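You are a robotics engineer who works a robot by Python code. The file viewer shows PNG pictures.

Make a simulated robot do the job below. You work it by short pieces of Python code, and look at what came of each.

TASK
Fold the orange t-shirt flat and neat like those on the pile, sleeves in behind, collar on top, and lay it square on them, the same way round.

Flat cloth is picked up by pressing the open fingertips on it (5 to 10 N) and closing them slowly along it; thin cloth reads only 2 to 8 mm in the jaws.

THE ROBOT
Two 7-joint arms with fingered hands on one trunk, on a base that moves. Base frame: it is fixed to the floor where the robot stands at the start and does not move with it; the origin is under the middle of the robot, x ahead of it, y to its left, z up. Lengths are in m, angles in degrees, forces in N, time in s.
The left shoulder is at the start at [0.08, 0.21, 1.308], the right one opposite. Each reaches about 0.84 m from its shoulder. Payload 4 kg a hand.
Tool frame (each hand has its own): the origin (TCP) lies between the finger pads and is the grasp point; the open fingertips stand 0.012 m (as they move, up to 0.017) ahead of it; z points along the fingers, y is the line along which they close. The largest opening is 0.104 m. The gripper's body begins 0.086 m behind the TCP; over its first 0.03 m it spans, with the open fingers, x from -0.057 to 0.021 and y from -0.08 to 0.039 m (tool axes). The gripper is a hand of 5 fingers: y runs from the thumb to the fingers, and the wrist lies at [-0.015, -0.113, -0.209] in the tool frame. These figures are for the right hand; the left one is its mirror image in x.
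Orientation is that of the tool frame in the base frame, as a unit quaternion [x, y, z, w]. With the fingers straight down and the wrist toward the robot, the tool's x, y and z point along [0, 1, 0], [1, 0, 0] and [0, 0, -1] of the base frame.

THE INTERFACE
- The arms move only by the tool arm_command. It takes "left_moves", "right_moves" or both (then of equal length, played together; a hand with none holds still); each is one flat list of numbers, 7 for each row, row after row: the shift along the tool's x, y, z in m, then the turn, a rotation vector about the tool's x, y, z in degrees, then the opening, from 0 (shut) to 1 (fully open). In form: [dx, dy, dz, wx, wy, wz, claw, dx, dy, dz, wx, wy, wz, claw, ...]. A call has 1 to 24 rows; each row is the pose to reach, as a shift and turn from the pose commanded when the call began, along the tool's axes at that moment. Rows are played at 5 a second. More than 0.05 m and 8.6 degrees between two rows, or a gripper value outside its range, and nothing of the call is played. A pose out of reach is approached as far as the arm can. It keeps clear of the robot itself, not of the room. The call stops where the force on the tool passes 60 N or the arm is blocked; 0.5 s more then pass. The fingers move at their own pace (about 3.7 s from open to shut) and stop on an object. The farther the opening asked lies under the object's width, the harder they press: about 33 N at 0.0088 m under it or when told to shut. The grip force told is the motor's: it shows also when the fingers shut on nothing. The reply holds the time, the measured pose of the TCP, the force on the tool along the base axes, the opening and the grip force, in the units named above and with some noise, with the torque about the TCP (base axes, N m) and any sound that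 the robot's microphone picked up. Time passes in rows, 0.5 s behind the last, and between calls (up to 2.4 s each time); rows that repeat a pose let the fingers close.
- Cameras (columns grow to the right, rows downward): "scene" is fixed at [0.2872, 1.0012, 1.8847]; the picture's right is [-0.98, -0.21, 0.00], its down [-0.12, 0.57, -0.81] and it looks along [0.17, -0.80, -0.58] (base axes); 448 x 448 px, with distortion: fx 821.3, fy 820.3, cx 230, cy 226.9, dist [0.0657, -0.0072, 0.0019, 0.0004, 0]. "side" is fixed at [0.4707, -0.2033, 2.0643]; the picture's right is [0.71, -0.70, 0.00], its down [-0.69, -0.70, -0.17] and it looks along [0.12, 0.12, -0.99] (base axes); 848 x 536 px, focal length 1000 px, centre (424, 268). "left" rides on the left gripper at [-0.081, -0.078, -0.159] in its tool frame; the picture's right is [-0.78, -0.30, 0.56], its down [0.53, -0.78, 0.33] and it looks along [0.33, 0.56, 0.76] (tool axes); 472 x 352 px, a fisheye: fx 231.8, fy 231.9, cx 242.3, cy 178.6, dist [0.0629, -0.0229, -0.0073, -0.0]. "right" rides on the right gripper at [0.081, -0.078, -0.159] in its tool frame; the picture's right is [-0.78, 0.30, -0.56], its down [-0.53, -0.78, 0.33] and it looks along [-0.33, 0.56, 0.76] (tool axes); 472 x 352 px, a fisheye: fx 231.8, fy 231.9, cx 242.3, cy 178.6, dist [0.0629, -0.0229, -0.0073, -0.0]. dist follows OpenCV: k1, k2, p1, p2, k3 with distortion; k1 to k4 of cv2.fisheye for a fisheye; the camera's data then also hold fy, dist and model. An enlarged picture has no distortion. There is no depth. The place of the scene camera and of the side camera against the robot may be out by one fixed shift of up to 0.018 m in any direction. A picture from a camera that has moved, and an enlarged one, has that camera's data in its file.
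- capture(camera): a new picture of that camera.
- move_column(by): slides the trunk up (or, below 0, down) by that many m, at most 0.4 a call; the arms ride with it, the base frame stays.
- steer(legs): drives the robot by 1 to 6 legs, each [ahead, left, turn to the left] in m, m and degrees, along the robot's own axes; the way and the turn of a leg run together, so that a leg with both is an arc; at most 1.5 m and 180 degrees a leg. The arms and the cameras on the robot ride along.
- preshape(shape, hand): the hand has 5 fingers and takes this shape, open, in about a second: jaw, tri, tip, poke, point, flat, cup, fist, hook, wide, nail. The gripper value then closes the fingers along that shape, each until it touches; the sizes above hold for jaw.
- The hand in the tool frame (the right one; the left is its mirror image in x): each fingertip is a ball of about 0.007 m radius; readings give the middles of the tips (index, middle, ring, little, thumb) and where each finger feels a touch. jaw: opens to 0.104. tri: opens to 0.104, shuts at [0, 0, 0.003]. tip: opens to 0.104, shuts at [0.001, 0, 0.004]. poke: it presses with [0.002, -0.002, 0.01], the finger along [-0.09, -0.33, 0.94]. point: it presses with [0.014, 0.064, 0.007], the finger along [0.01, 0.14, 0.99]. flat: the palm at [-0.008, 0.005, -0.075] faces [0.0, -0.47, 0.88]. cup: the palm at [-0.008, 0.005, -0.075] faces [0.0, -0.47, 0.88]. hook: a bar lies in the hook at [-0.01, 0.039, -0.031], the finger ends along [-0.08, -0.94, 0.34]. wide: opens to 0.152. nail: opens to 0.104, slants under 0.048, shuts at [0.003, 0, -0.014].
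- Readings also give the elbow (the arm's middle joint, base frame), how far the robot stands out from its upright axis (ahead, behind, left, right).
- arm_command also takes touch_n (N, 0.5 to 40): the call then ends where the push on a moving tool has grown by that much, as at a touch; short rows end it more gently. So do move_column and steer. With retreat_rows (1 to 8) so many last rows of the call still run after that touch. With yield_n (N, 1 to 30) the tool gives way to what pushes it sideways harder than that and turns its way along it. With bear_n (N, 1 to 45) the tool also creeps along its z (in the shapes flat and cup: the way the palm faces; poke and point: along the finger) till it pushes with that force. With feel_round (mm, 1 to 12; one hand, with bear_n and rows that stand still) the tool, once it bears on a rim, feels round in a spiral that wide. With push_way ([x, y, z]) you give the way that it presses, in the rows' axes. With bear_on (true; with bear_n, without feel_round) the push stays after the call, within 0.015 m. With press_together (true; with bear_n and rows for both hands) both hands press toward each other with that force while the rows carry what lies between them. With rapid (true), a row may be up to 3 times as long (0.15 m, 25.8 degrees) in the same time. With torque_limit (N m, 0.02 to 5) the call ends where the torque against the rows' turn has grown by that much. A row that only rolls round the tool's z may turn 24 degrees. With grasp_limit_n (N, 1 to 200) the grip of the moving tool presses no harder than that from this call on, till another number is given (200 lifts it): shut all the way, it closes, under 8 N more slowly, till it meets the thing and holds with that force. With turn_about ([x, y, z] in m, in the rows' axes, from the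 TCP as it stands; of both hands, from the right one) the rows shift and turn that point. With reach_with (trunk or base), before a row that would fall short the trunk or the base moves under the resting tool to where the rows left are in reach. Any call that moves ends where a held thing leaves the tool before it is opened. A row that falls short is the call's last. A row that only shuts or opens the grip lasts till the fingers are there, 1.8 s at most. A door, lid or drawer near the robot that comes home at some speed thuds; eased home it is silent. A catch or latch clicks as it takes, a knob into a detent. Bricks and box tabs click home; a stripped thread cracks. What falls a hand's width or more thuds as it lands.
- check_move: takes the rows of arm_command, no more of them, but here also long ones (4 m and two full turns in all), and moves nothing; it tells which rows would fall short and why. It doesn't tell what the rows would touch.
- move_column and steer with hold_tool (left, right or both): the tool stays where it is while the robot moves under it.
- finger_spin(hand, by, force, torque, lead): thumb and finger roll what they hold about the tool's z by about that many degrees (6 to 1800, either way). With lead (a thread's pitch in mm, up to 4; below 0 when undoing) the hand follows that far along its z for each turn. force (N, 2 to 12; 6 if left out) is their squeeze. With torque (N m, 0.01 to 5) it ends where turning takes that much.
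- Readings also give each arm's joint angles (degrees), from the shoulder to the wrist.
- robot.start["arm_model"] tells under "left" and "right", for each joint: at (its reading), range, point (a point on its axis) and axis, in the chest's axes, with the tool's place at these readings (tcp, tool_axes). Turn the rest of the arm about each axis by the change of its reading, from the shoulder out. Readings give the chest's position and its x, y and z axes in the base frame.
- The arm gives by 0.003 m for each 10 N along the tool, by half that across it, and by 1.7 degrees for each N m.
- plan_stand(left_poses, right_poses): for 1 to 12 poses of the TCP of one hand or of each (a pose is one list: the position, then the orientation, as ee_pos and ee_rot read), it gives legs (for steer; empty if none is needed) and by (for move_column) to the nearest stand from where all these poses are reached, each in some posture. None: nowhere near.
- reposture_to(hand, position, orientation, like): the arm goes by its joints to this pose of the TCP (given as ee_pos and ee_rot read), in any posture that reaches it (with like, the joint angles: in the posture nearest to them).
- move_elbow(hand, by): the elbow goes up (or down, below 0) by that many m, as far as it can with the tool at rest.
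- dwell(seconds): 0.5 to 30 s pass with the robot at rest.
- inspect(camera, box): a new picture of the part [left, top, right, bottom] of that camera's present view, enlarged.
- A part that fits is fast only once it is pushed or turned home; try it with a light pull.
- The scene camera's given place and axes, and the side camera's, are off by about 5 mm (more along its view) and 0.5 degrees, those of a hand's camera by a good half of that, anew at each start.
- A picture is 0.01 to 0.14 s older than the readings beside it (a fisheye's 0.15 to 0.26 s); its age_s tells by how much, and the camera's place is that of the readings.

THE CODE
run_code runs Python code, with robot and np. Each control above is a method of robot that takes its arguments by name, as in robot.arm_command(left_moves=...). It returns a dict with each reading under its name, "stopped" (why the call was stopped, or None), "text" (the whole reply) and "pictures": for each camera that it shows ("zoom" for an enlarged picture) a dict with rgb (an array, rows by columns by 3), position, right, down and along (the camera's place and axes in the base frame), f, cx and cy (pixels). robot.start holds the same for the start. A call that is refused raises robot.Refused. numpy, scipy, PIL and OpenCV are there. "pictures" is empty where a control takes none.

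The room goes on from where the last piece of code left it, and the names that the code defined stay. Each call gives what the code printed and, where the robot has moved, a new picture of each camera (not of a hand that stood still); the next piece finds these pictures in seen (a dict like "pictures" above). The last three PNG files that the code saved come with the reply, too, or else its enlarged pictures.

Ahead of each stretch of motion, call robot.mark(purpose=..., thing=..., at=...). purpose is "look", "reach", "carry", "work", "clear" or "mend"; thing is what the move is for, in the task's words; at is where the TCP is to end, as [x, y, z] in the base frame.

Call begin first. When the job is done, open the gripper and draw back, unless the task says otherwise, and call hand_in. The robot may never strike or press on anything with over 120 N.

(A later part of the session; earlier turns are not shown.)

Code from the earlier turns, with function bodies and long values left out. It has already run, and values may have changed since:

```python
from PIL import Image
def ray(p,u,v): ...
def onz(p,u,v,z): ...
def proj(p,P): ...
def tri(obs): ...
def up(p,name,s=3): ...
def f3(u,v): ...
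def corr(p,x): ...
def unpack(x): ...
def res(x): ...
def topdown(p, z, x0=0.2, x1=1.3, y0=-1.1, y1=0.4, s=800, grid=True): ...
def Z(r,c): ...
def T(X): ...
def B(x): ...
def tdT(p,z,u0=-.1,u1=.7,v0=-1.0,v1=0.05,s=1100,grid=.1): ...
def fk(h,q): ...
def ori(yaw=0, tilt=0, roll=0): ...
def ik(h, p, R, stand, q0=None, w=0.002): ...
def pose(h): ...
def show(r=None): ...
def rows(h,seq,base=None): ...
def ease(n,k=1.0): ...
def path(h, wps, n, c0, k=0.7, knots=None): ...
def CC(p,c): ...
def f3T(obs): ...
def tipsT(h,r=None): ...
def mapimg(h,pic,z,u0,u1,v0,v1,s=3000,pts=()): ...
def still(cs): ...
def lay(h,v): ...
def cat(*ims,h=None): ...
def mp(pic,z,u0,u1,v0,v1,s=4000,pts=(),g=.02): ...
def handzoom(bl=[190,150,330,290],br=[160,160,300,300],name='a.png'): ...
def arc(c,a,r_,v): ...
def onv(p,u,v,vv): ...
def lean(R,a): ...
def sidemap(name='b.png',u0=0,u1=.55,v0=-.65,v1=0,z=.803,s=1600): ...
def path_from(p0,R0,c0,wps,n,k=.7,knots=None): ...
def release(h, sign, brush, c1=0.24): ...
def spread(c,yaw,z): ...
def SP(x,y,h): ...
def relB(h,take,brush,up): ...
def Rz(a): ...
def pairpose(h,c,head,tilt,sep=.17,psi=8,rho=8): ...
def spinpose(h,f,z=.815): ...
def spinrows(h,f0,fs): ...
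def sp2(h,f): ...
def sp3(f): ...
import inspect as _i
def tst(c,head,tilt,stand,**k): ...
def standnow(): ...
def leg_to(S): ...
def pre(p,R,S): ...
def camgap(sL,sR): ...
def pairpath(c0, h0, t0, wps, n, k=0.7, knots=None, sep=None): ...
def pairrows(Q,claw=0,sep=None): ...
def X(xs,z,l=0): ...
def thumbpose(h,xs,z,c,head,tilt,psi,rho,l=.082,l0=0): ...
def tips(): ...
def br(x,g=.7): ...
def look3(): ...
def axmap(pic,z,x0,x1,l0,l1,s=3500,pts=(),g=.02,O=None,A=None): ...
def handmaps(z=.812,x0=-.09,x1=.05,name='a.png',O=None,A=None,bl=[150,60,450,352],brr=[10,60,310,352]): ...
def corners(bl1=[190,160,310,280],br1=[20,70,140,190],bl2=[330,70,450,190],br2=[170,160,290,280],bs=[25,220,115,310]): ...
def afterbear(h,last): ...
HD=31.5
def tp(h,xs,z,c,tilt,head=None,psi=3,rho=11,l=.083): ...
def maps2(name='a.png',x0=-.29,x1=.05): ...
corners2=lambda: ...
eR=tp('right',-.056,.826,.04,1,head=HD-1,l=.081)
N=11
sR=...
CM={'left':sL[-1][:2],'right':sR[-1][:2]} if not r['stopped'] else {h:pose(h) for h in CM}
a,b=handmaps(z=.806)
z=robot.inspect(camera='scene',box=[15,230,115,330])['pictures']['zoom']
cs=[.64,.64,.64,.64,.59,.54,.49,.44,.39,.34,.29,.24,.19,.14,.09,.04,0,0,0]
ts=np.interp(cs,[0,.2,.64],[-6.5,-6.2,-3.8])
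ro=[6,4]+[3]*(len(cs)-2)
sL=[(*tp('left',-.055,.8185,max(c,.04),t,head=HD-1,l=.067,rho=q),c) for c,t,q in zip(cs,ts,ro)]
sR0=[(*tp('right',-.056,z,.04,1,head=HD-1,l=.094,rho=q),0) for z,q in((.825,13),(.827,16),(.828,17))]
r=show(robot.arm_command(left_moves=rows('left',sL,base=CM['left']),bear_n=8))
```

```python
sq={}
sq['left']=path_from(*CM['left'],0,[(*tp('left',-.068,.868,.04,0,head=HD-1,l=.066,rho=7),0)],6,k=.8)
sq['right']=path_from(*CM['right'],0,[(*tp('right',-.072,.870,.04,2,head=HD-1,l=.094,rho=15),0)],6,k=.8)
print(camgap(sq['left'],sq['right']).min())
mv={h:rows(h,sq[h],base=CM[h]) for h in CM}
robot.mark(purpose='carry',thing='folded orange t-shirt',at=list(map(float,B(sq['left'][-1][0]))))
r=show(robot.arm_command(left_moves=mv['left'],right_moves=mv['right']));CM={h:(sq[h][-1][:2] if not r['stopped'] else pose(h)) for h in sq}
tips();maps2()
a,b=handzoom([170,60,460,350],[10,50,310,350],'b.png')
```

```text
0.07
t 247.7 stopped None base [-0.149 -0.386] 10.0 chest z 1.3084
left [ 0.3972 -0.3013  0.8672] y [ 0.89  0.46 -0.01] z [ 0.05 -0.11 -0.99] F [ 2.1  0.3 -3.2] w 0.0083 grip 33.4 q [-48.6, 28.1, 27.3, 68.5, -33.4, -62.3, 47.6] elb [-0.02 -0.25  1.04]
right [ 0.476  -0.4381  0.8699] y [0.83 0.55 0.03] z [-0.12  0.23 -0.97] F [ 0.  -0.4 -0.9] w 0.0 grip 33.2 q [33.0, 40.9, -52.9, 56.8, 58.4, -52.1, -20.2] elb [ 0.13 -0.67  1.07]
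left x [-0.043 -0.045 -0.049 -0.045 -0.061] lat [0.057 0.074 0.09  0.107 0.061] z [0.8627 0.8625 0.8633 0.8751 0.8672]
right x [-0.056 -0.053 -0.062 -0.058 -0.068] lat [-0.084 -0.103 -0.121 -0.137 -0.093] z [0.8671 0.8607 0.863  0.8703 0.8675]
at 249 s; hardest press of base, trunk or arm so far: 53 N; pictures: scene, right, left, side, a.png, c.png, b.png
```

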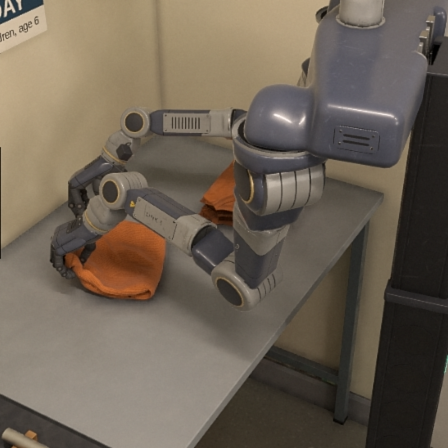

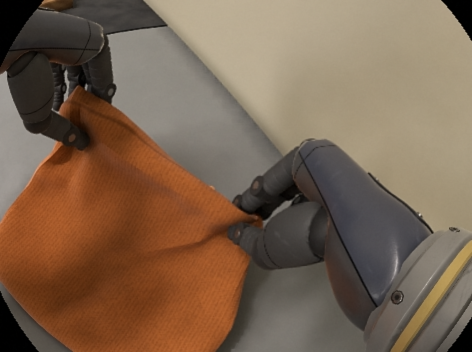

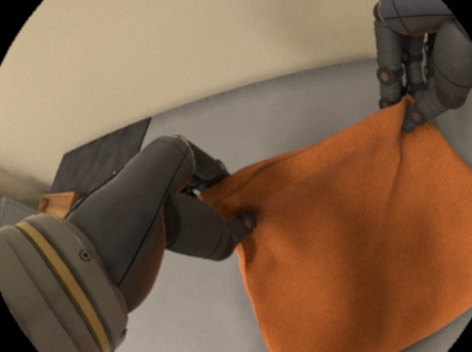

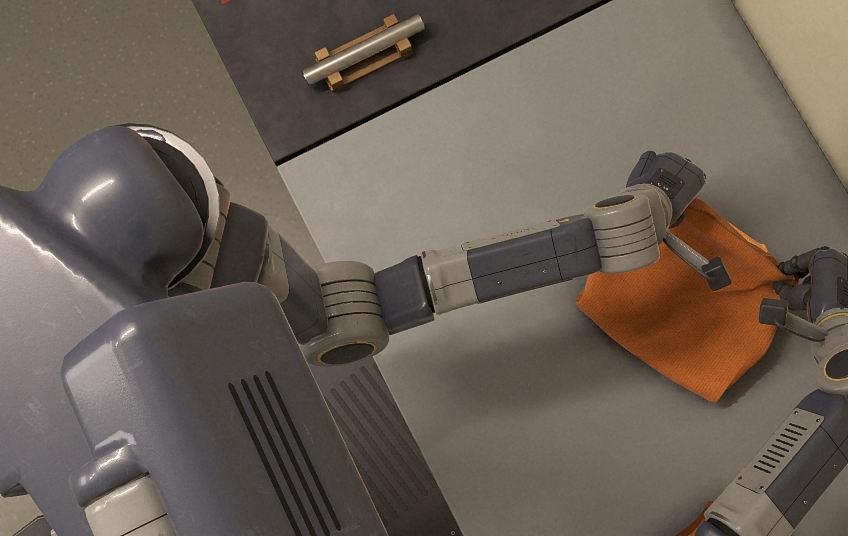

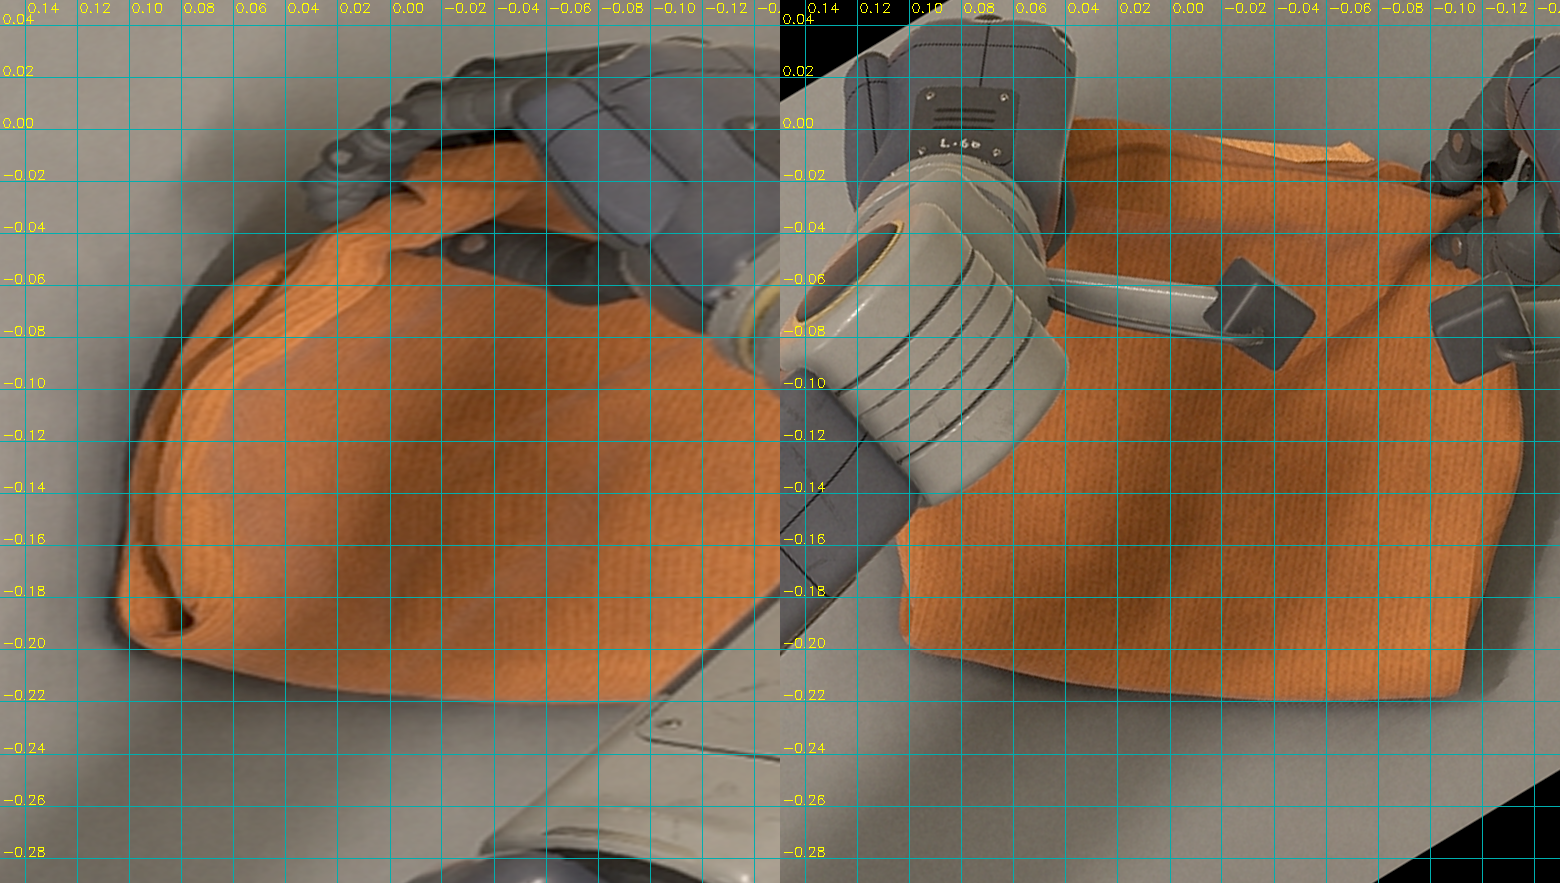

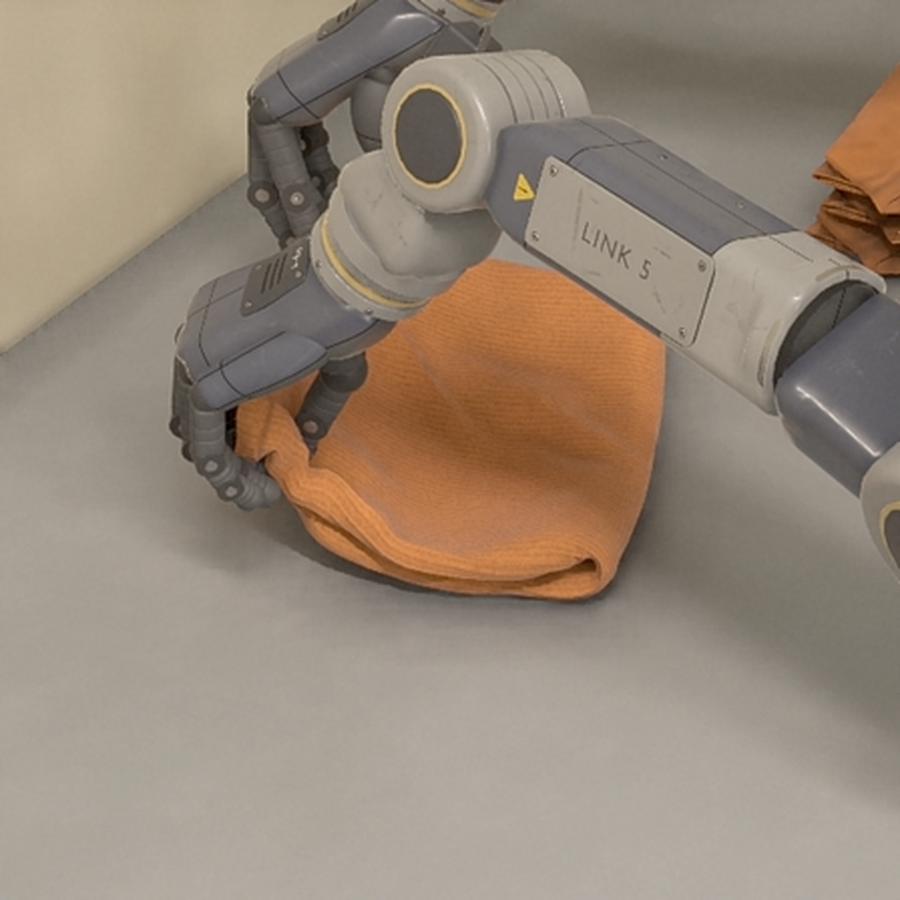

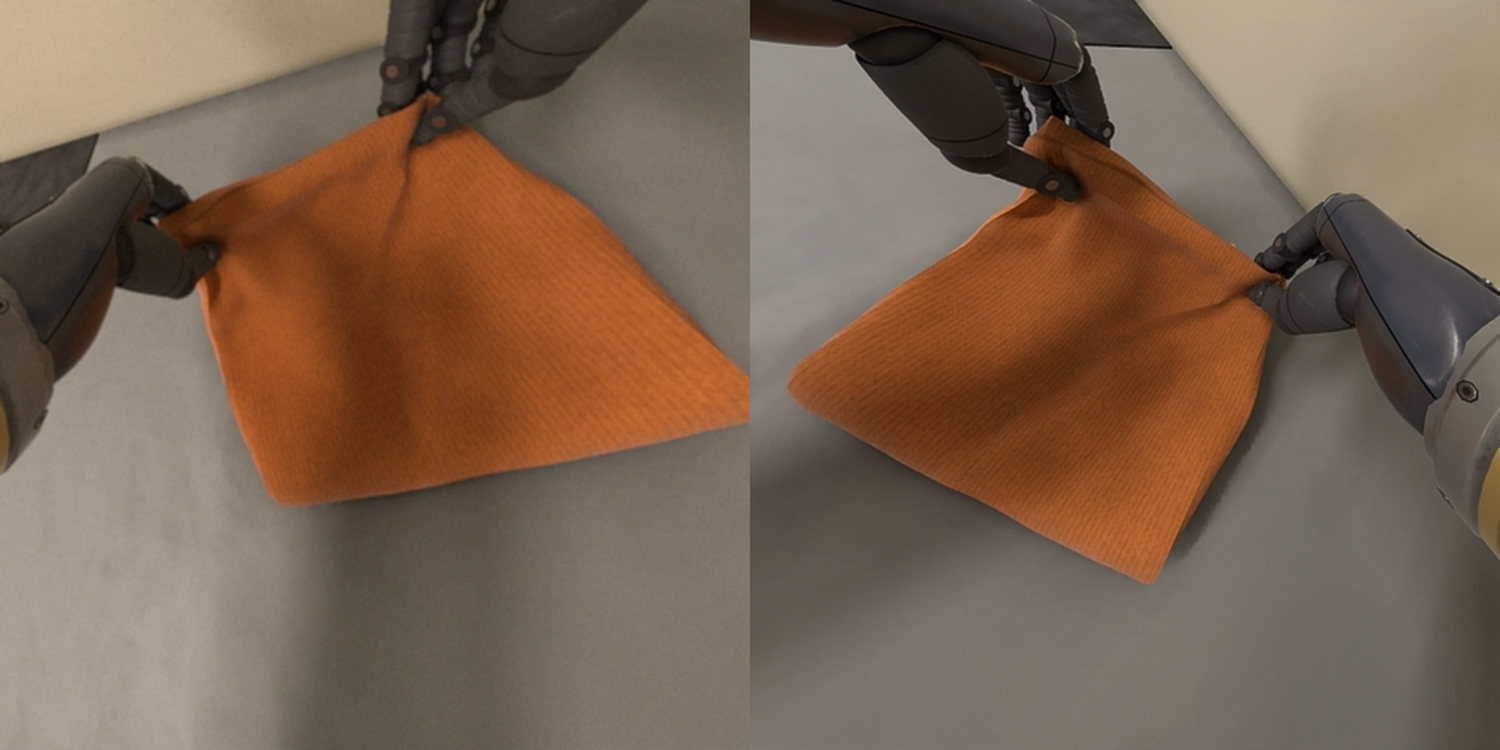

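```python
def pk(h,c,head,tilt,lie=0,c_=0.04,sep=.155,dl=.005,rl=10,rr=14):
    # c: middle between the two thumbs; lie 0: hanging, 1: lying ahead of the hands
    s=1 if h=='left' else -1;H=Rz(head)
    R=H@lean(ori(-s*3,0,-s*(rl if h=='left' else rr)),tilt)
    a=np.radians(90*lie)
    th=np.array(c,float)+H@np.array([s*dl*np.sin(a),s*sep/2,-s*dl*np.cos(a)])
    return th-R@np.array([0,-.008-.052*c_,.003]),R
PH=-82;pax=Rz(PH)@np.array([1,0,0.]);plat=Rz(90)@pax
PS=np.array([.231,-.674,0]) # middle of the pile's shoulder line
def PX(x,z,l=0):return PS+pax*x+plat*l+[0,0,z]
print('fold',(np.array([.2585,-.8885,0])-PS)@pax,(np.array([.2585,-.8885,0])-PS)@plat)
keys=[(PX(.17,1.06),25,0),(PX(.18,1.02),28,0),(PX(.11,.95),32,.5),(PX(.05,.87),35,1),(PX(-.06,.88),25,1)]
def evalstand(S,verbose=False):
    out=[];H=Rz(-S[2])
    for h in('left','right'):
        q0=[0,30,0,80,0,-50,0]
        for c,t,lie in keys:
            p,R=pk(h,c,PH,t,lie);q,e,el=ik(h,p,R,S,q0);q0=q
            wr=H@(p+R@np.array([-.015 if h=='right' else .015,-.113,-.209])-[S[0],S[1],0]);eb=H@(np.array(el)-[S[0],S[1],0])
            out.append((e,wr[0],wr[1],abs(q[5]),q[3],eb[0],abs(eb[1])))
            if verbose:print(h,q.round(0),round(e,3),'wr',wr.round(2),'elb',eb.round(2))
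    o=np.array(out);return np.round([o[:,0].max(),o[:,1].min(),o[5:,2].max(),o[:,3].max(),o[:,4].min(),o[:,6].min()],3)
for S in[(-.15,-.39,-50),(-.15,-.35,-55),(-.13,-.35,-55),(-.13,-.33,-60),(-.12,-.30,-62),(-.15,-.42,-40),(-.18,-.40,-45),(-.11,-.28,-70)]:
    print(S,evalstand((*S,1.308)))
evalstand((-.14,-.35,-55,1.308),True)
```

```text
fold 0.21623976102146855 -0.0026202582655408015
(-0.15, -0.39, -50) [ 0.     0.18   0.111 92.873 67.05   0.162]
(-0.15, -0.35, -55) [ 0.     0.202  0.103 84.481 63.317  0.15 ]
(-0.13, -0.35, -55) [ 0.     0.191  0.087 84.528 67.11   0.158]
(-0.13, -0.33, -60) [ 0.     0.2    0.093 79.376 67.665  0.144]
(-0.12, -0.3, -62) [ 0.     0.218  0.077 73.364 64.21   0.143]
(-0.15, -0.42, -40) [0.00000e+00 1.77000e-01 1.01000e-01 1.01473e+02 6.24020e+01 1.83000e-01]
(-0.18, -0.4, -45) [ 0.     0.203  0.123 94.863 57.057  0.161]
(-0.11, -0.28, -70) [ 0.     0.221  0.09  67.255 63.244  0.12 ]
left [  2.  41.   2.  70.  40. -64. -36.] 0.0 wr [0.53 0.24 1.2 ] elb [0.26 0.22 1.07]
left [  2.  38.   4.  65.  45. -57. -44.] 0.0 wr [0.53 0.24 1.15] elb [0.25 0.21 1.06]
left [  5.  23.   7.  72.  57. -54. -60.] 0.0 wr [0.47 0.27 1.07] elb [0.18 0.22 1.02]
left [  7.  13.  11.  68.  72. -54. -82.] 0.0 wr [0.41 0.3  0.98] elb [0.12 0.21 1.01]
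left [ 12.   1.  16.  88.  60. -69. -70.] 0.0 wr [0.33 0.34 1.02] elb [0.07 0.2  1.01]
right [-25.  30.  -8.  90. -38. -72.  54.] 0.0 wr [ 0.41 -0.01  1.21] elb [ 0.2  -0.15  1.04]
right [-25.  26.  -8.  86. -43. -64.  61.] 0.0 wr [ 0.41 -0.01  1.16] elb [ 0.18 -0.17  1.03]
right [-31.  14. -14.  84. -59. -64.  81.] 0.0 wr [0.34 0.02 1.07] elb [ 0.13 -0.19  1.01]
right [-37.  10. -20.  71. -72. -68. 104.] 0.0 wr [0.28 0.05 0.98] elb [ 0.11 -0.19  1.01]
right [-48.   9. -25.  80. -59. -85. 102.] 0.0 wr [0.2  0.09 1.02] elb [ 0.11 -0.19  1.01]
at 249 s; hardest press of base, trunk or arm so far: 53 N; pictures: none, as the robot has not moved
```

```python
S2=(-.17,-.375,-52,1.308)
print(evalstand(S2))
sq={}
for h in CM:
    w1=pk(h,X(-.125,.955,-.012),24,12,0,dl=.004)
    w2=pk(h,X(-.125,1.035,.03),5,20,0)
    w3=pre(*pk(h,PX(.135,1.065),PH,25,0),S2)
    sq[h]=path_from(*CM[h],0,[(*w1,0),(*w2,0),(*w3,0)],20,k=.6,knots=[0,.33,.65,1])
    print(w1[0].round(3),w2[0].round(3),w3[0].round(3))
print(camgap(sq['left'],sq['right']).min(),np.round([np.linalg.norm(a[0]-b[0]) for a,b in zip(sq['left'],sq['right'])],3))
mv={h:rows(h,sq[h],base=CM[h]) for h in CM}
ck=robot.check_move(left_moves=mv['left'],right_moves=mv['right'])['text'];print(ck[:300])
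```

```text
[ 0.     0.2    0.123 89.056 61.721  0.149]
[ 0.357 -0.326  0.956] [ 0.36  -0.287  1.036] [ 0.464 -0.149  1.067]
[ 0.42  -0.468  0.964] [ 0.374 -0.442  1.046] [ 0.411 -0.295  1.077]
0.067 [0.16  0.16  0.16  0.16  0.16  0.159 0.157 0.153 0.151 0.15  0.152 0.155
 0.157 0.157 0.156 0.155 0.155 0.155 0.155 0.156]
every row is in reach
left fingertips at the last pose, as now bent (base frame): [[0.994, -0.09, 1.066], [1.001, -0.075, 1.063], [1.007, -0.061, 1.061], [1.017, -0.045, 1.072], [0.98, -0.077, 1.062]]
right fingertips at the last pose, as now bent (base frame): [[0.901, -0.195, 1.073], [0.893, -0.21
at 249 s; hardest press of base, trunk or arm so far: 53 N; pictures: scene, side
```

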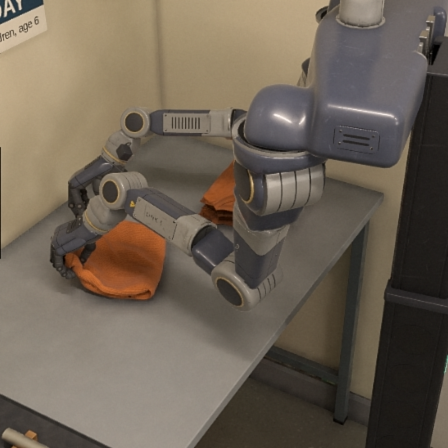

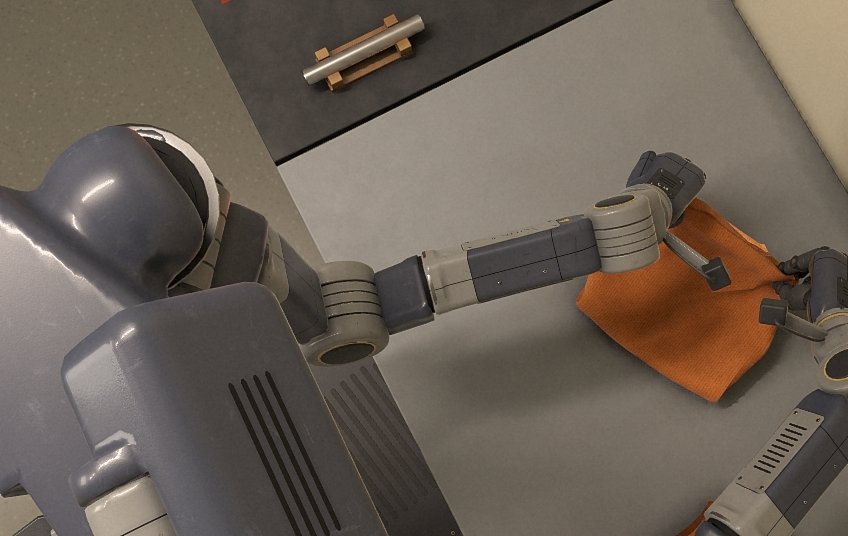

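```python
robot.mark(purpose='carry',thing='folded orange t-shirt',at=list(map(float,B(pk('left',PX(.135,1.065),PH,25,0)[0]))))
r=show(robot.arm_command(left_moves=mv['left'],right_moves=mv['right']));CM={h:(sq[h][-1][:2] if not r['stopped'] else pose(h)) for h in sq}
print(tipsT('left')[4].round(3),tipsT('right')[4].round(3))
z=robot.inspect(camera='scene',box=[0,90,240,330])['pictures']['zoom']
Image.fromarray(br(z['rgb'])).resize((900,900),Image.LANCZOS).save('c.png')
a,b=handzoom([170,70,452,352],[10,50,310,350],'b.png')
z=robot.inspect(camera='side',box=[560,40,848,300])['pictures']['zoom']
Image.fromarray(br(z['rgb'],.8)).save('a.png')
```

```text
t 253.7 stopped None base [-0.149 -0.386] 10.0 chest z 1.3091
left [ 0.465  -0.1496  1.062 ] y [ 0.83 -0.36  0.43] z [ 0.33 -0.31 -0.89] F [ 3.  -1.  -3.9] w 0.0076 grip 33.2 q [-10.9, 41.1, 30.6, 76.2, 32.7, -77.4, -48.6] elb [ 0.08 -0.18  1.07]
right [ 0.4101 -0.2943  1.0723] y [ 0.87 -0.26  0.42] z [ 0.46  0.09 -0.88] F [0.2 1.1 0.4] w 0.0 grip 33.2 q [-1.0, 40.2, -55.4, 92.4, -26.4, -92.2, 77.5] elb [ 0.15 -0.56  1.07]
[ 0.461 -0.155  1.064] [ 0.406 -0.295  1.069]
at 254 s; hardest press of base, trunk or arm so far: 53 N; pictures: scene, right, left, side, c.png, b.png, a.png
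```

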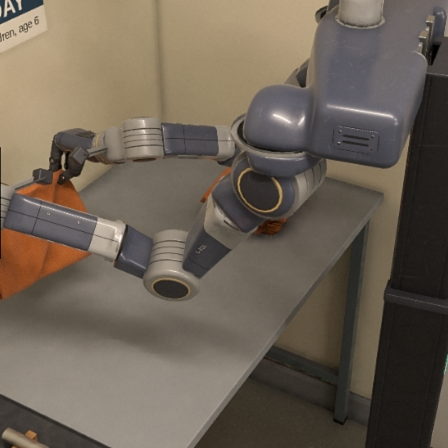

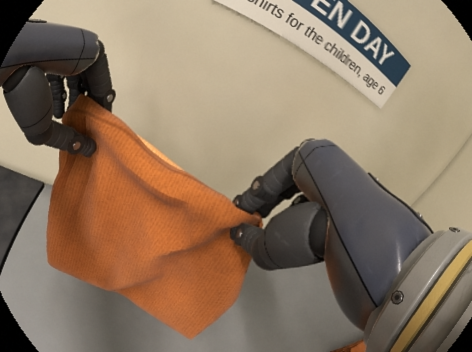

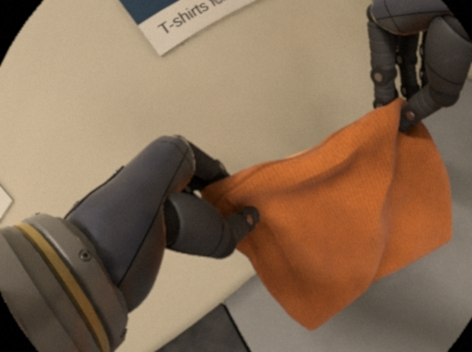

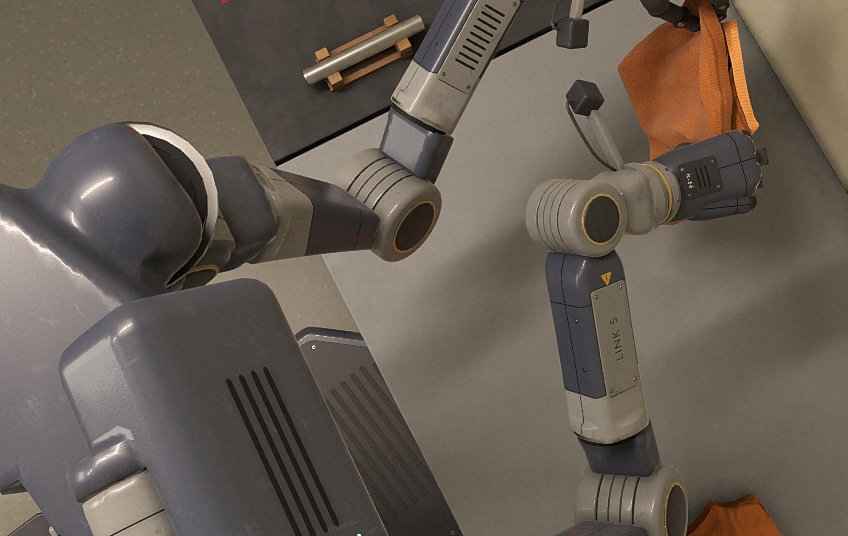

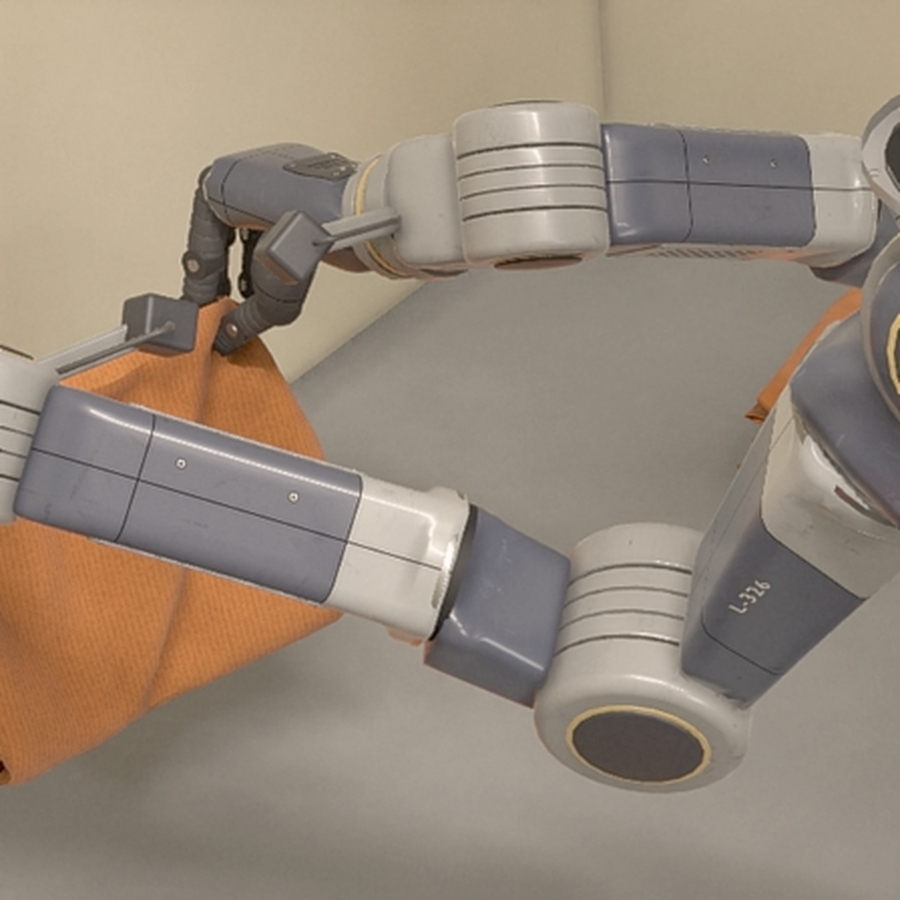

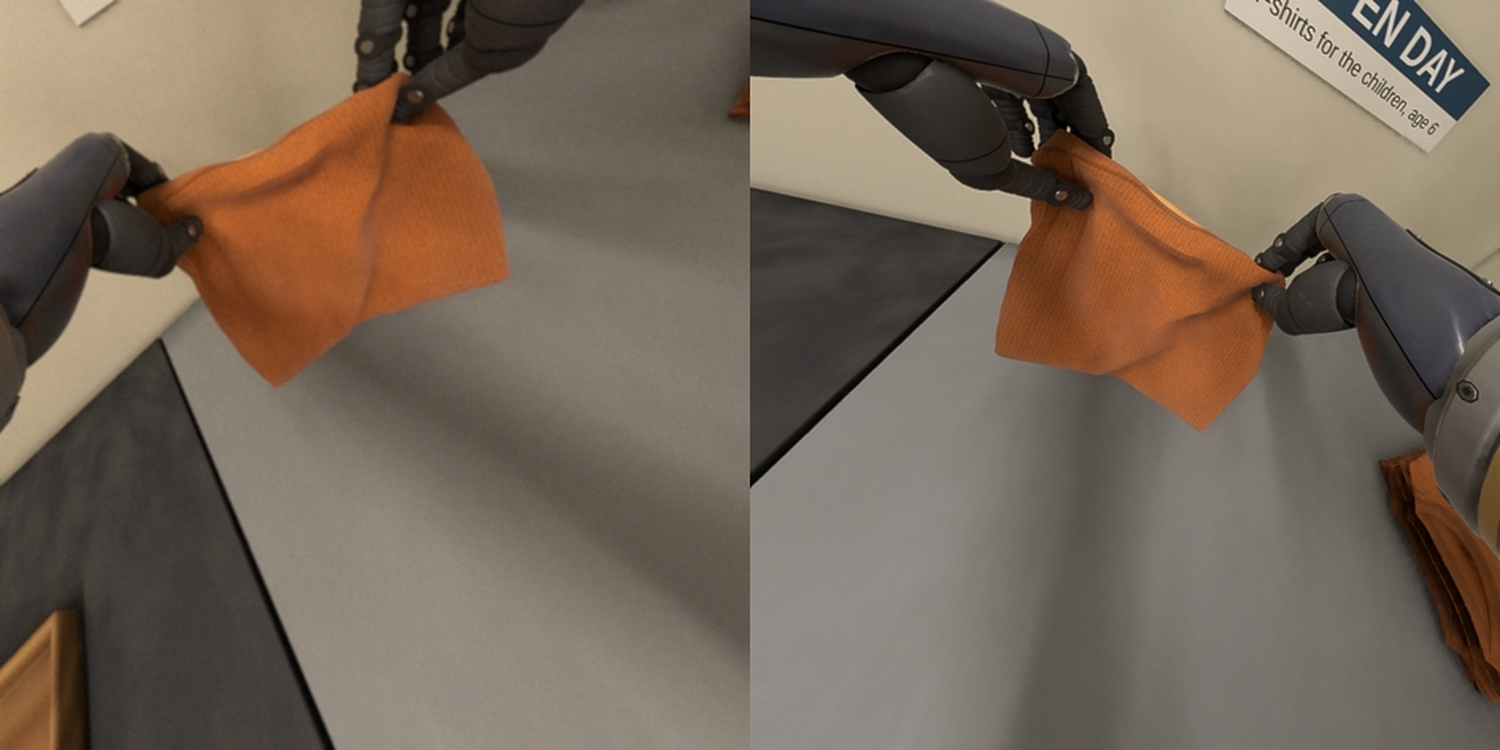

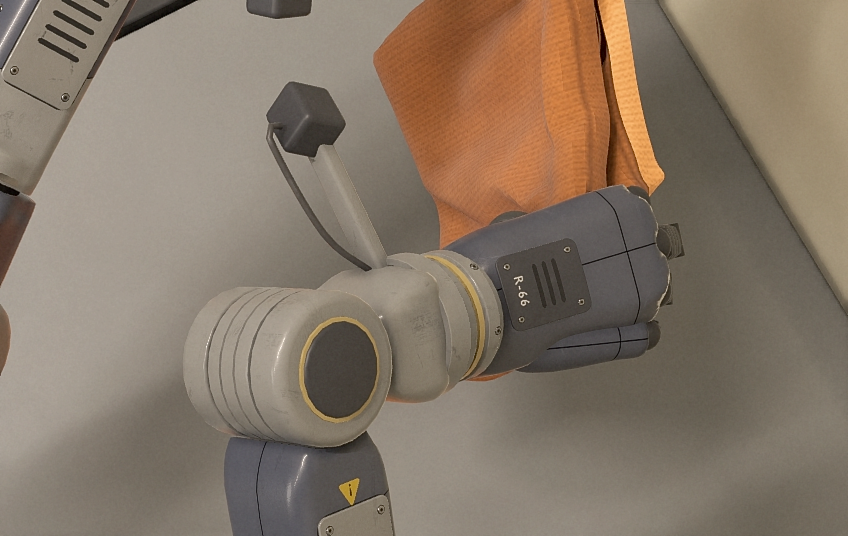

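```python
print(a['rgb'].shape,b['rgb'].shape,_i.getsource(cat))
def tri2(a,b,pa,pb,s=750):
    X_,res=tri([(a,pa[0]*a['rgb'].shape[1]/s,pa[1]*a['rgb'].shape[0]/s),(b,(pb[0]-s)*b['rgb'].shape[1]/s,pb[1]*b['rgb'].shape[0]/s)]);return T(X_),res
tc=(tipsT('left')[4]+tipsT('right')[4])/2;hd=-20;Hh=Rz(hd)
for nm,pa,pb in(('BL',(277,387),(997,355)),('BR',(508,279),(1202,432)),('mid',(357,322),(1110,376)),('thR',(402,113),(1260,294)),('thL',(194,228),(1083,200)),('hemL',(138,196),(1060,130)),('topR',(402,73),(1283,280))):
    P,res=tri2(a,b,pa,pb);print(nm,P.round(3),(Hh.T@(P-tc)).round(3),res)
print([(Hh.T@(tipsT(h)[4]-tc)).round(3) for h in CM])
```

```text
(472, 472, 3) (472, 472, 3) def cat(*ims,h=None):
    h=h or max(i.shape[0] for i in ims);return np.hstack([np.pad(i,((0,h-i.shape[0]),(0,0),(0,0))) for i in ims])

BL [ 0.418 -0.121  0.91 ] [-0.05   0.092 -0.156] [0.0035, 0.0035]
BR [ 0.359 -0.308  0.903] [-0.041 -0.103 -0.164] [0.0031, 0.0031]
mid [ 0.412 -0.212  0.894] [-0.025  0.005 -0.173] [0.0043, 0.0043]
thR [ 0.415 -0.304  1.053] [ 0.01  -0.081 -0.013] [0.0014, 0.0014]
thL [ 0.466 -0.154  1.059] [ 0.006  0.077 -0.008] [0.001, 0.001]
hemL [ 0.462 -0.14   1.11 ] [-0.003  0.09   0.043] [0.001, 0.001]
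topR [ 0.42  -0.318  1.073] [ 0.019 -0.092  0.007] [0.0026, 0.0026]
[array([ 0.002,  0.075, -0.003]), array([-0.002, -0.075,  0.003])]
at 254 s; hardest press of base, trunk or arm so far: 53 N; pictures: none, as the robot has not moved
```

```python
lg=leg_to(S2);print(lg)
s_old=standnow()
robot.mark(purpose='carry',thing='folded orange t-shirt',at=list(map(float,B(pk('left',PX(.135,1.065),PH,25,0)[0]))))
r=show(robot.steer(legs=[lg]))
s_new=standnow()
def ride(P,s0,s1):
    Q=Rz(s1[2]-s0[2]);return Q@(P[0]-[s0[0],s0[1],0])+[s1[0],s1[1],0],Q@P[1]
CM={h:ride(CM[h],s_old,s_new) for h in CM}
for h in CM: print(h,(pose(h)[0]-CM[h][0]).round(4))
def ptips():
    for h in CM:
        t=tipsT(h);print(h,'x',((t-PS)@pax).round(3),'lat',((t-PS)@plat).round(3),'z',t[:,2].round(4))
ptips()
a,b=handzoom([190,70,472,352],[0,70,282,352],'b.png')
```

```text
[-0.0251, 0.0033, -62.0]
t 257.6 stopped None base [-0.17  -0.374] -53.8 chest z 1.309
left [ 0.3152 -0.8207  1.0615] y [ 0.05 -0.9   0.42] z [-0.13 -0.43 -0.89] F [ 0.7 -2.7 -2.3] w 0.0043 grip 33.0 q [-10.8, 41.2, 30.5, 76.1, 32.5, -77.6, -48.4] elb [ 0.12 -0.49  1.07]
right [ 0.1612 -0.8366  1.0723] y [ 0.15 -0.89  0.42] z [ 0.28 -0.37 -0.88] F [-0.7  0.6 -0.8] w 0.0 grip 32.4 q [-1.1, 40.3, -55.3, 92.3, -26.4, -92.2, 77.5] elb [-0.19 -0.72  1.07]
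left [ 0.0016 -0.0012 -0.0054]
right [ 0.0018 -0.0004 -0.0046]
left x [0.174 0.163 0.165 0.166 0.157] lat [0.058 0.073 0.089 0.108 0.051] z [1.0648 1.0616 1.0589 1.07   1.0645]
right x [0.157 0.168 0.155 0.154 0.148] lat [-0.085 -0.1   -0.119 -0.136 -0.096] z [1.0715 1.0678 1.0663 1.0755 1.0683]
at 258 s; hardest press of base, trunk or arm so far: 53 N; pictures: scene, right, left, side, b.png
```

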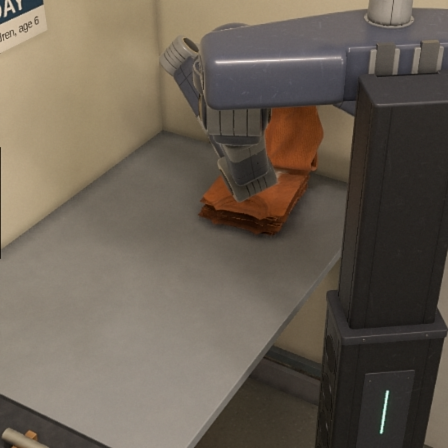

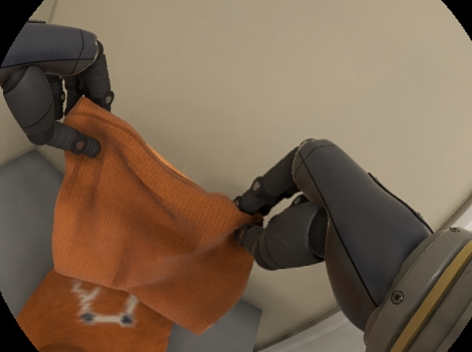

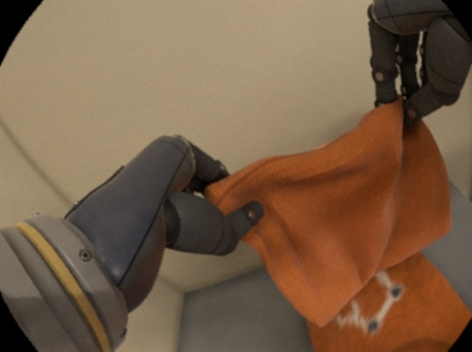

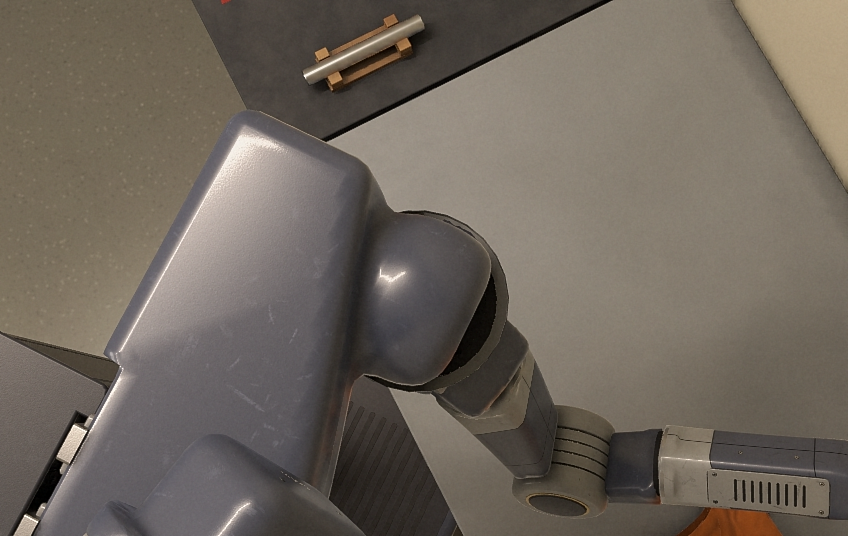

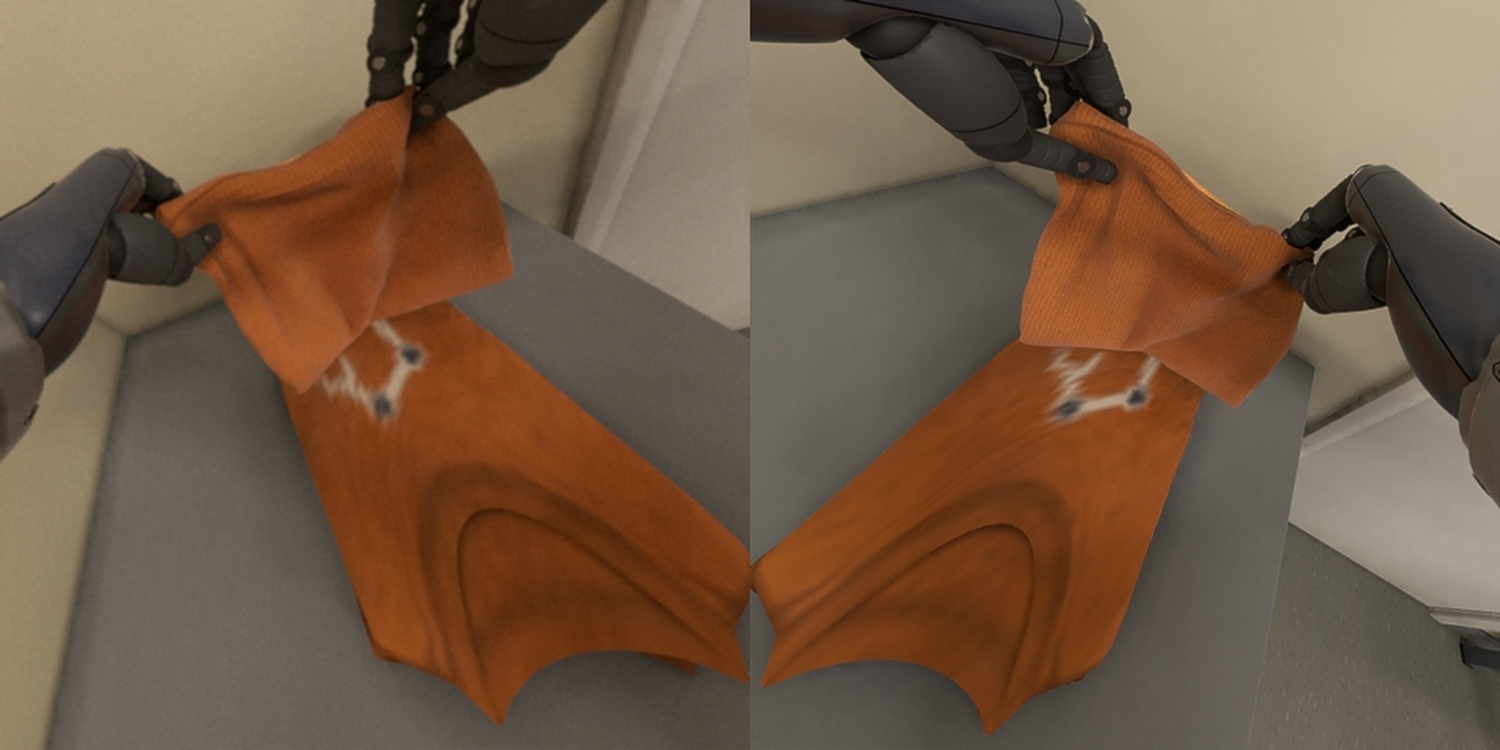

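```python
def rel(P):return np.array([(P-PS)@pax,(P-PS)@plat,P[2]]).round(3)
for nm,pa,pb in(('BL',(301,393),(1022,341)),('BR',(512,276),(1238,407)),('mid',(372,321),(1148,355)),('tipL',(500,724),(762,687)),('tipR',(749,685),(989,735)),('shL',(378,655),(752,570)),('dot1',(384,407),(1071,409)),('dot2',(411,355),(1136,397)),('neck',(497,509),(1003,524))):
    P,res=tri2(a,b,pa,pb);print(nm,P.round(3),rel(P),res)
fl=robot.capture(camera='left')['pictures']['left'];fr=robot.capture(camera='right')['pictures']['right']
ims=[axmap(p,.848,-.06,.26,-.14,.14,2400,O=PS,A=pax) for p in(a,b)]
Image.fromarray(br(np.hstack(ims),.8)).save('a.png')
z=robot.inspect(camera='scene',box=[180,90,340,250])['pictures']['zoom']
Image.fromarray(br(z['rgb'])).resize((900,900),Image.LANCZOS).save('c.png')
```

```text
BL [ 0.308 -0.765  0.909] [0.101 0.064 0.909] [0.0021, 0.0021]
BR [ 0.117 -0.807  0.903] [ 0.115 -0.132  0.903] [0.0018, 0.0018]
mid [ 0.224 -0.818  0.873] [ 0.141 -0.027  0.873] [0.0031, 0.0031]
tipL [ 0.274 -0.63   0.845] [-0.038  0.049  0.845] [0.0036, 0.0036]
tipR [ 0.166 -0.642  0.837] [-0.041 -0.06   0.837] [0.0029, 0.0029]
shL [ 0.325 -0.648  0.843] [-0.013  0.097  0.843] [0.0028, 0.0028]
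dot1 [ 0.252 -0.76   0.844] [0.088 0.009 0.844] [0.0025, 0.0025]
dot2 [ 0.209 -0.788  0.855] [ 0.11  -0.038  0.855] [0.0029, 0.0029]
neck [ 0.224 -0.694  0.906] [ 0.019 -0.01   0.906] [0.0025, 0.0025]
at 258 s; hardest press of base, trunk or arm so far: 53 N; pictures: a.png, c.png
```

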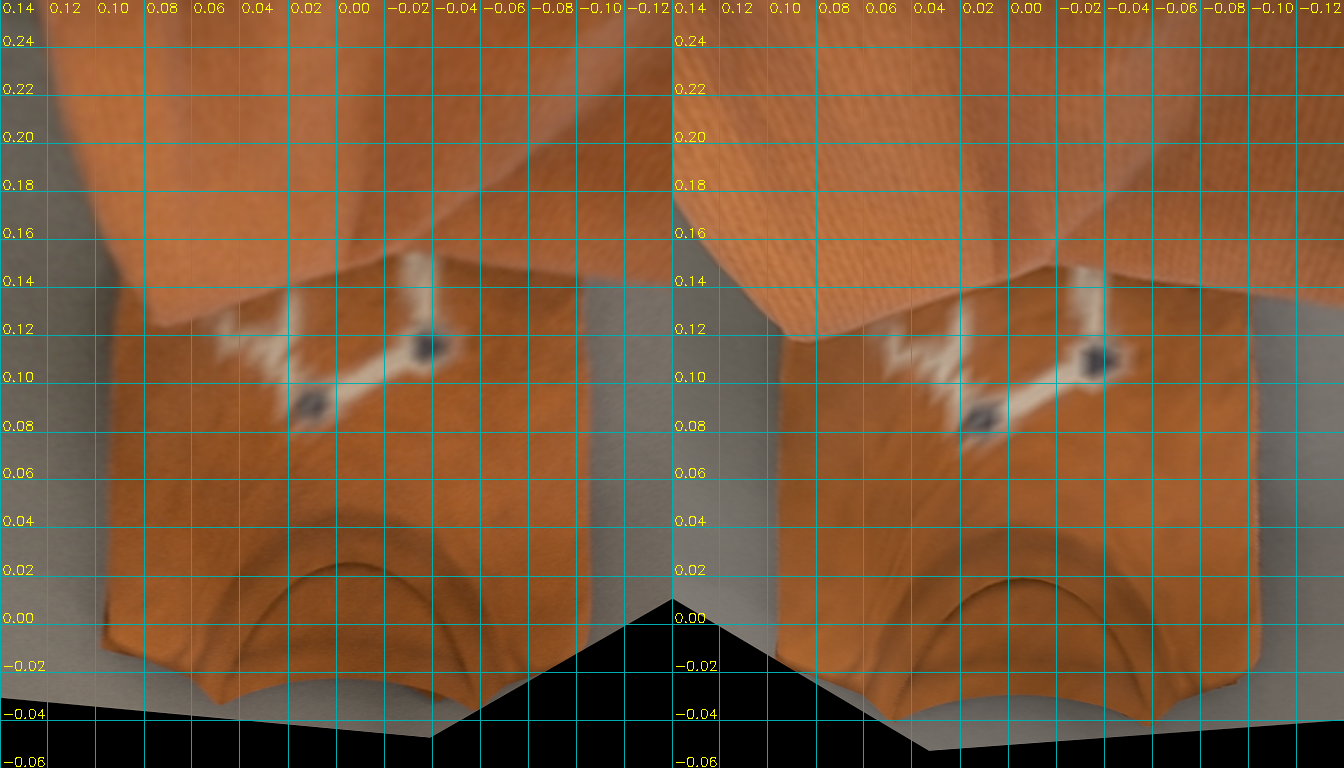

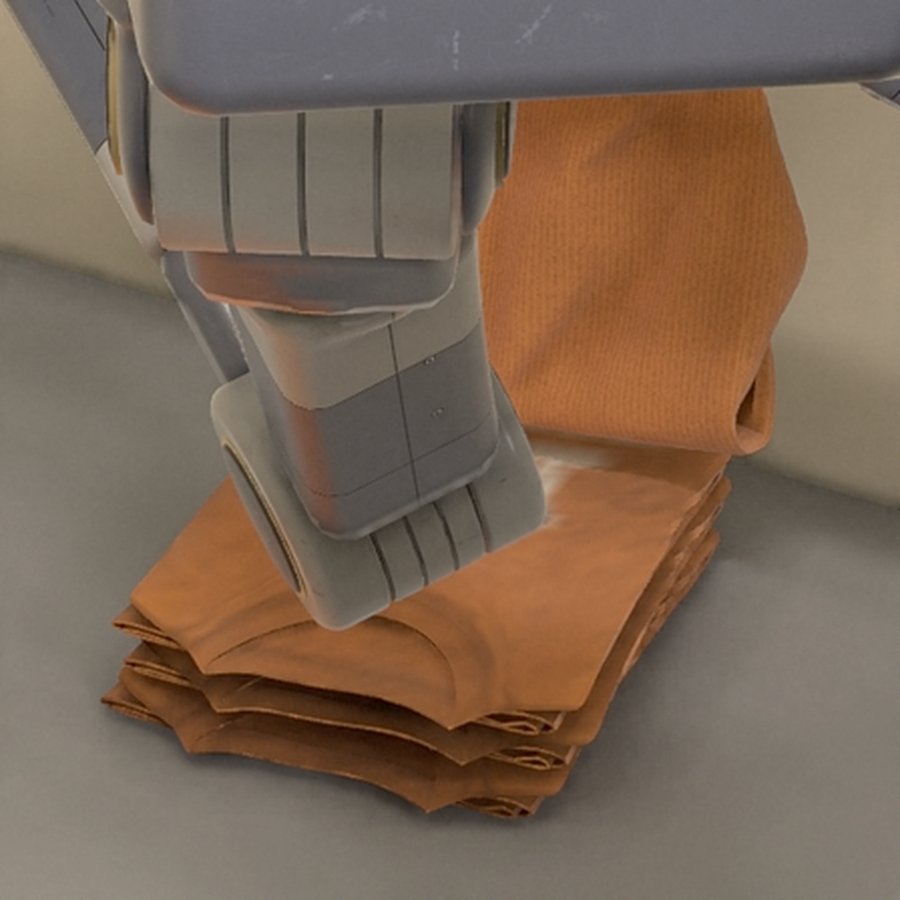

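```python
PS=PS-.0045*plat
sq={h:path_from(*CM[h],0,[(*pk(h,PX(.178,1.052,.007),PH,46,0,sep=.162,dl=.006,rl=8,rr=12),0)],10,k=.9) for h in CM}
print(camgap(sq['left'],sq['right']).min())
mv={h:rows(h,sq[h],base=CM[h]) for h in CM}
ck=robot.check_move(left_moves=mv['left'],right_moves=mv['right'])['text'];print(ck[:30])
assert ck.startswith('every') and camgap(sq['left'],sq['right']).min()>.06
robot.mark(purpose='carry',thing='folded orange t-shirt',at=list(map(float,B(sq['left'][-1][0]))))
r=show(robot.arm_command(left_moves=mv['left'],right_moves=mv['right']));CM={h:(sq[h][-1][:2] if not r['stopped'] else pose(h)) for h in sq}
ptips()
a,b=handzoom([190,70,472,352],[0,70,282,352],'b.png')
z=robot.inspect(camera='scene',box=[190,90,350,250])['pictures']['zoom']
Image.fromarray(br(z['rgb'])).resize((900,900),Image.LANCZOS).save('c.png')
```

```text
0.068
every row is in reach
left fin
t 261.0 stopped None base [-0.17  -0.374] -53.8 chest z 1.3091
left [ 0.3398 -0.8443  1.051 ] y [ 0.05 -0.69  0.72] z [-0.04 -0.72 -0.69] F [ 1.7 -2.  -2.5] w 0.0037 grip 33.5 q [-12.5, 35.1, 37.6, 69.3, 57.1, -60.4, -73.4] elb [ 0.1  -0.47  1.06]
right [ 0.1805 -0.8662  1.063 ] y [ 0.15 -0.68  0.72] z [ 0.3  -0.66 -0.69] F [ 0.3 -0.1  0. ] w 0.0 grip 32.6 q [0.8, 38.1, -65.5, 81.5, -47.6, -82.2, 87.2] elb [-0.2  -0.72  1.07]
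left x [0.199 0.188 0.191 0.185 0.183] lat [0.084 0.1   0.114 0.132 0.077] z [1.0601 1.052  1.0537 1.0617 1.0551]
right x [0.189 0.2   0.189 0.185 0.182] lat [-0.065 -0.081 -0.1   -0.116 -0.077] z [1.0642 1.0649 1.0598 1.0687 1.0597]
at 261 s; hardest press of base, trunk or arm so far: 53 N; pictures: scene, right, left, side, b.png, c.png
```

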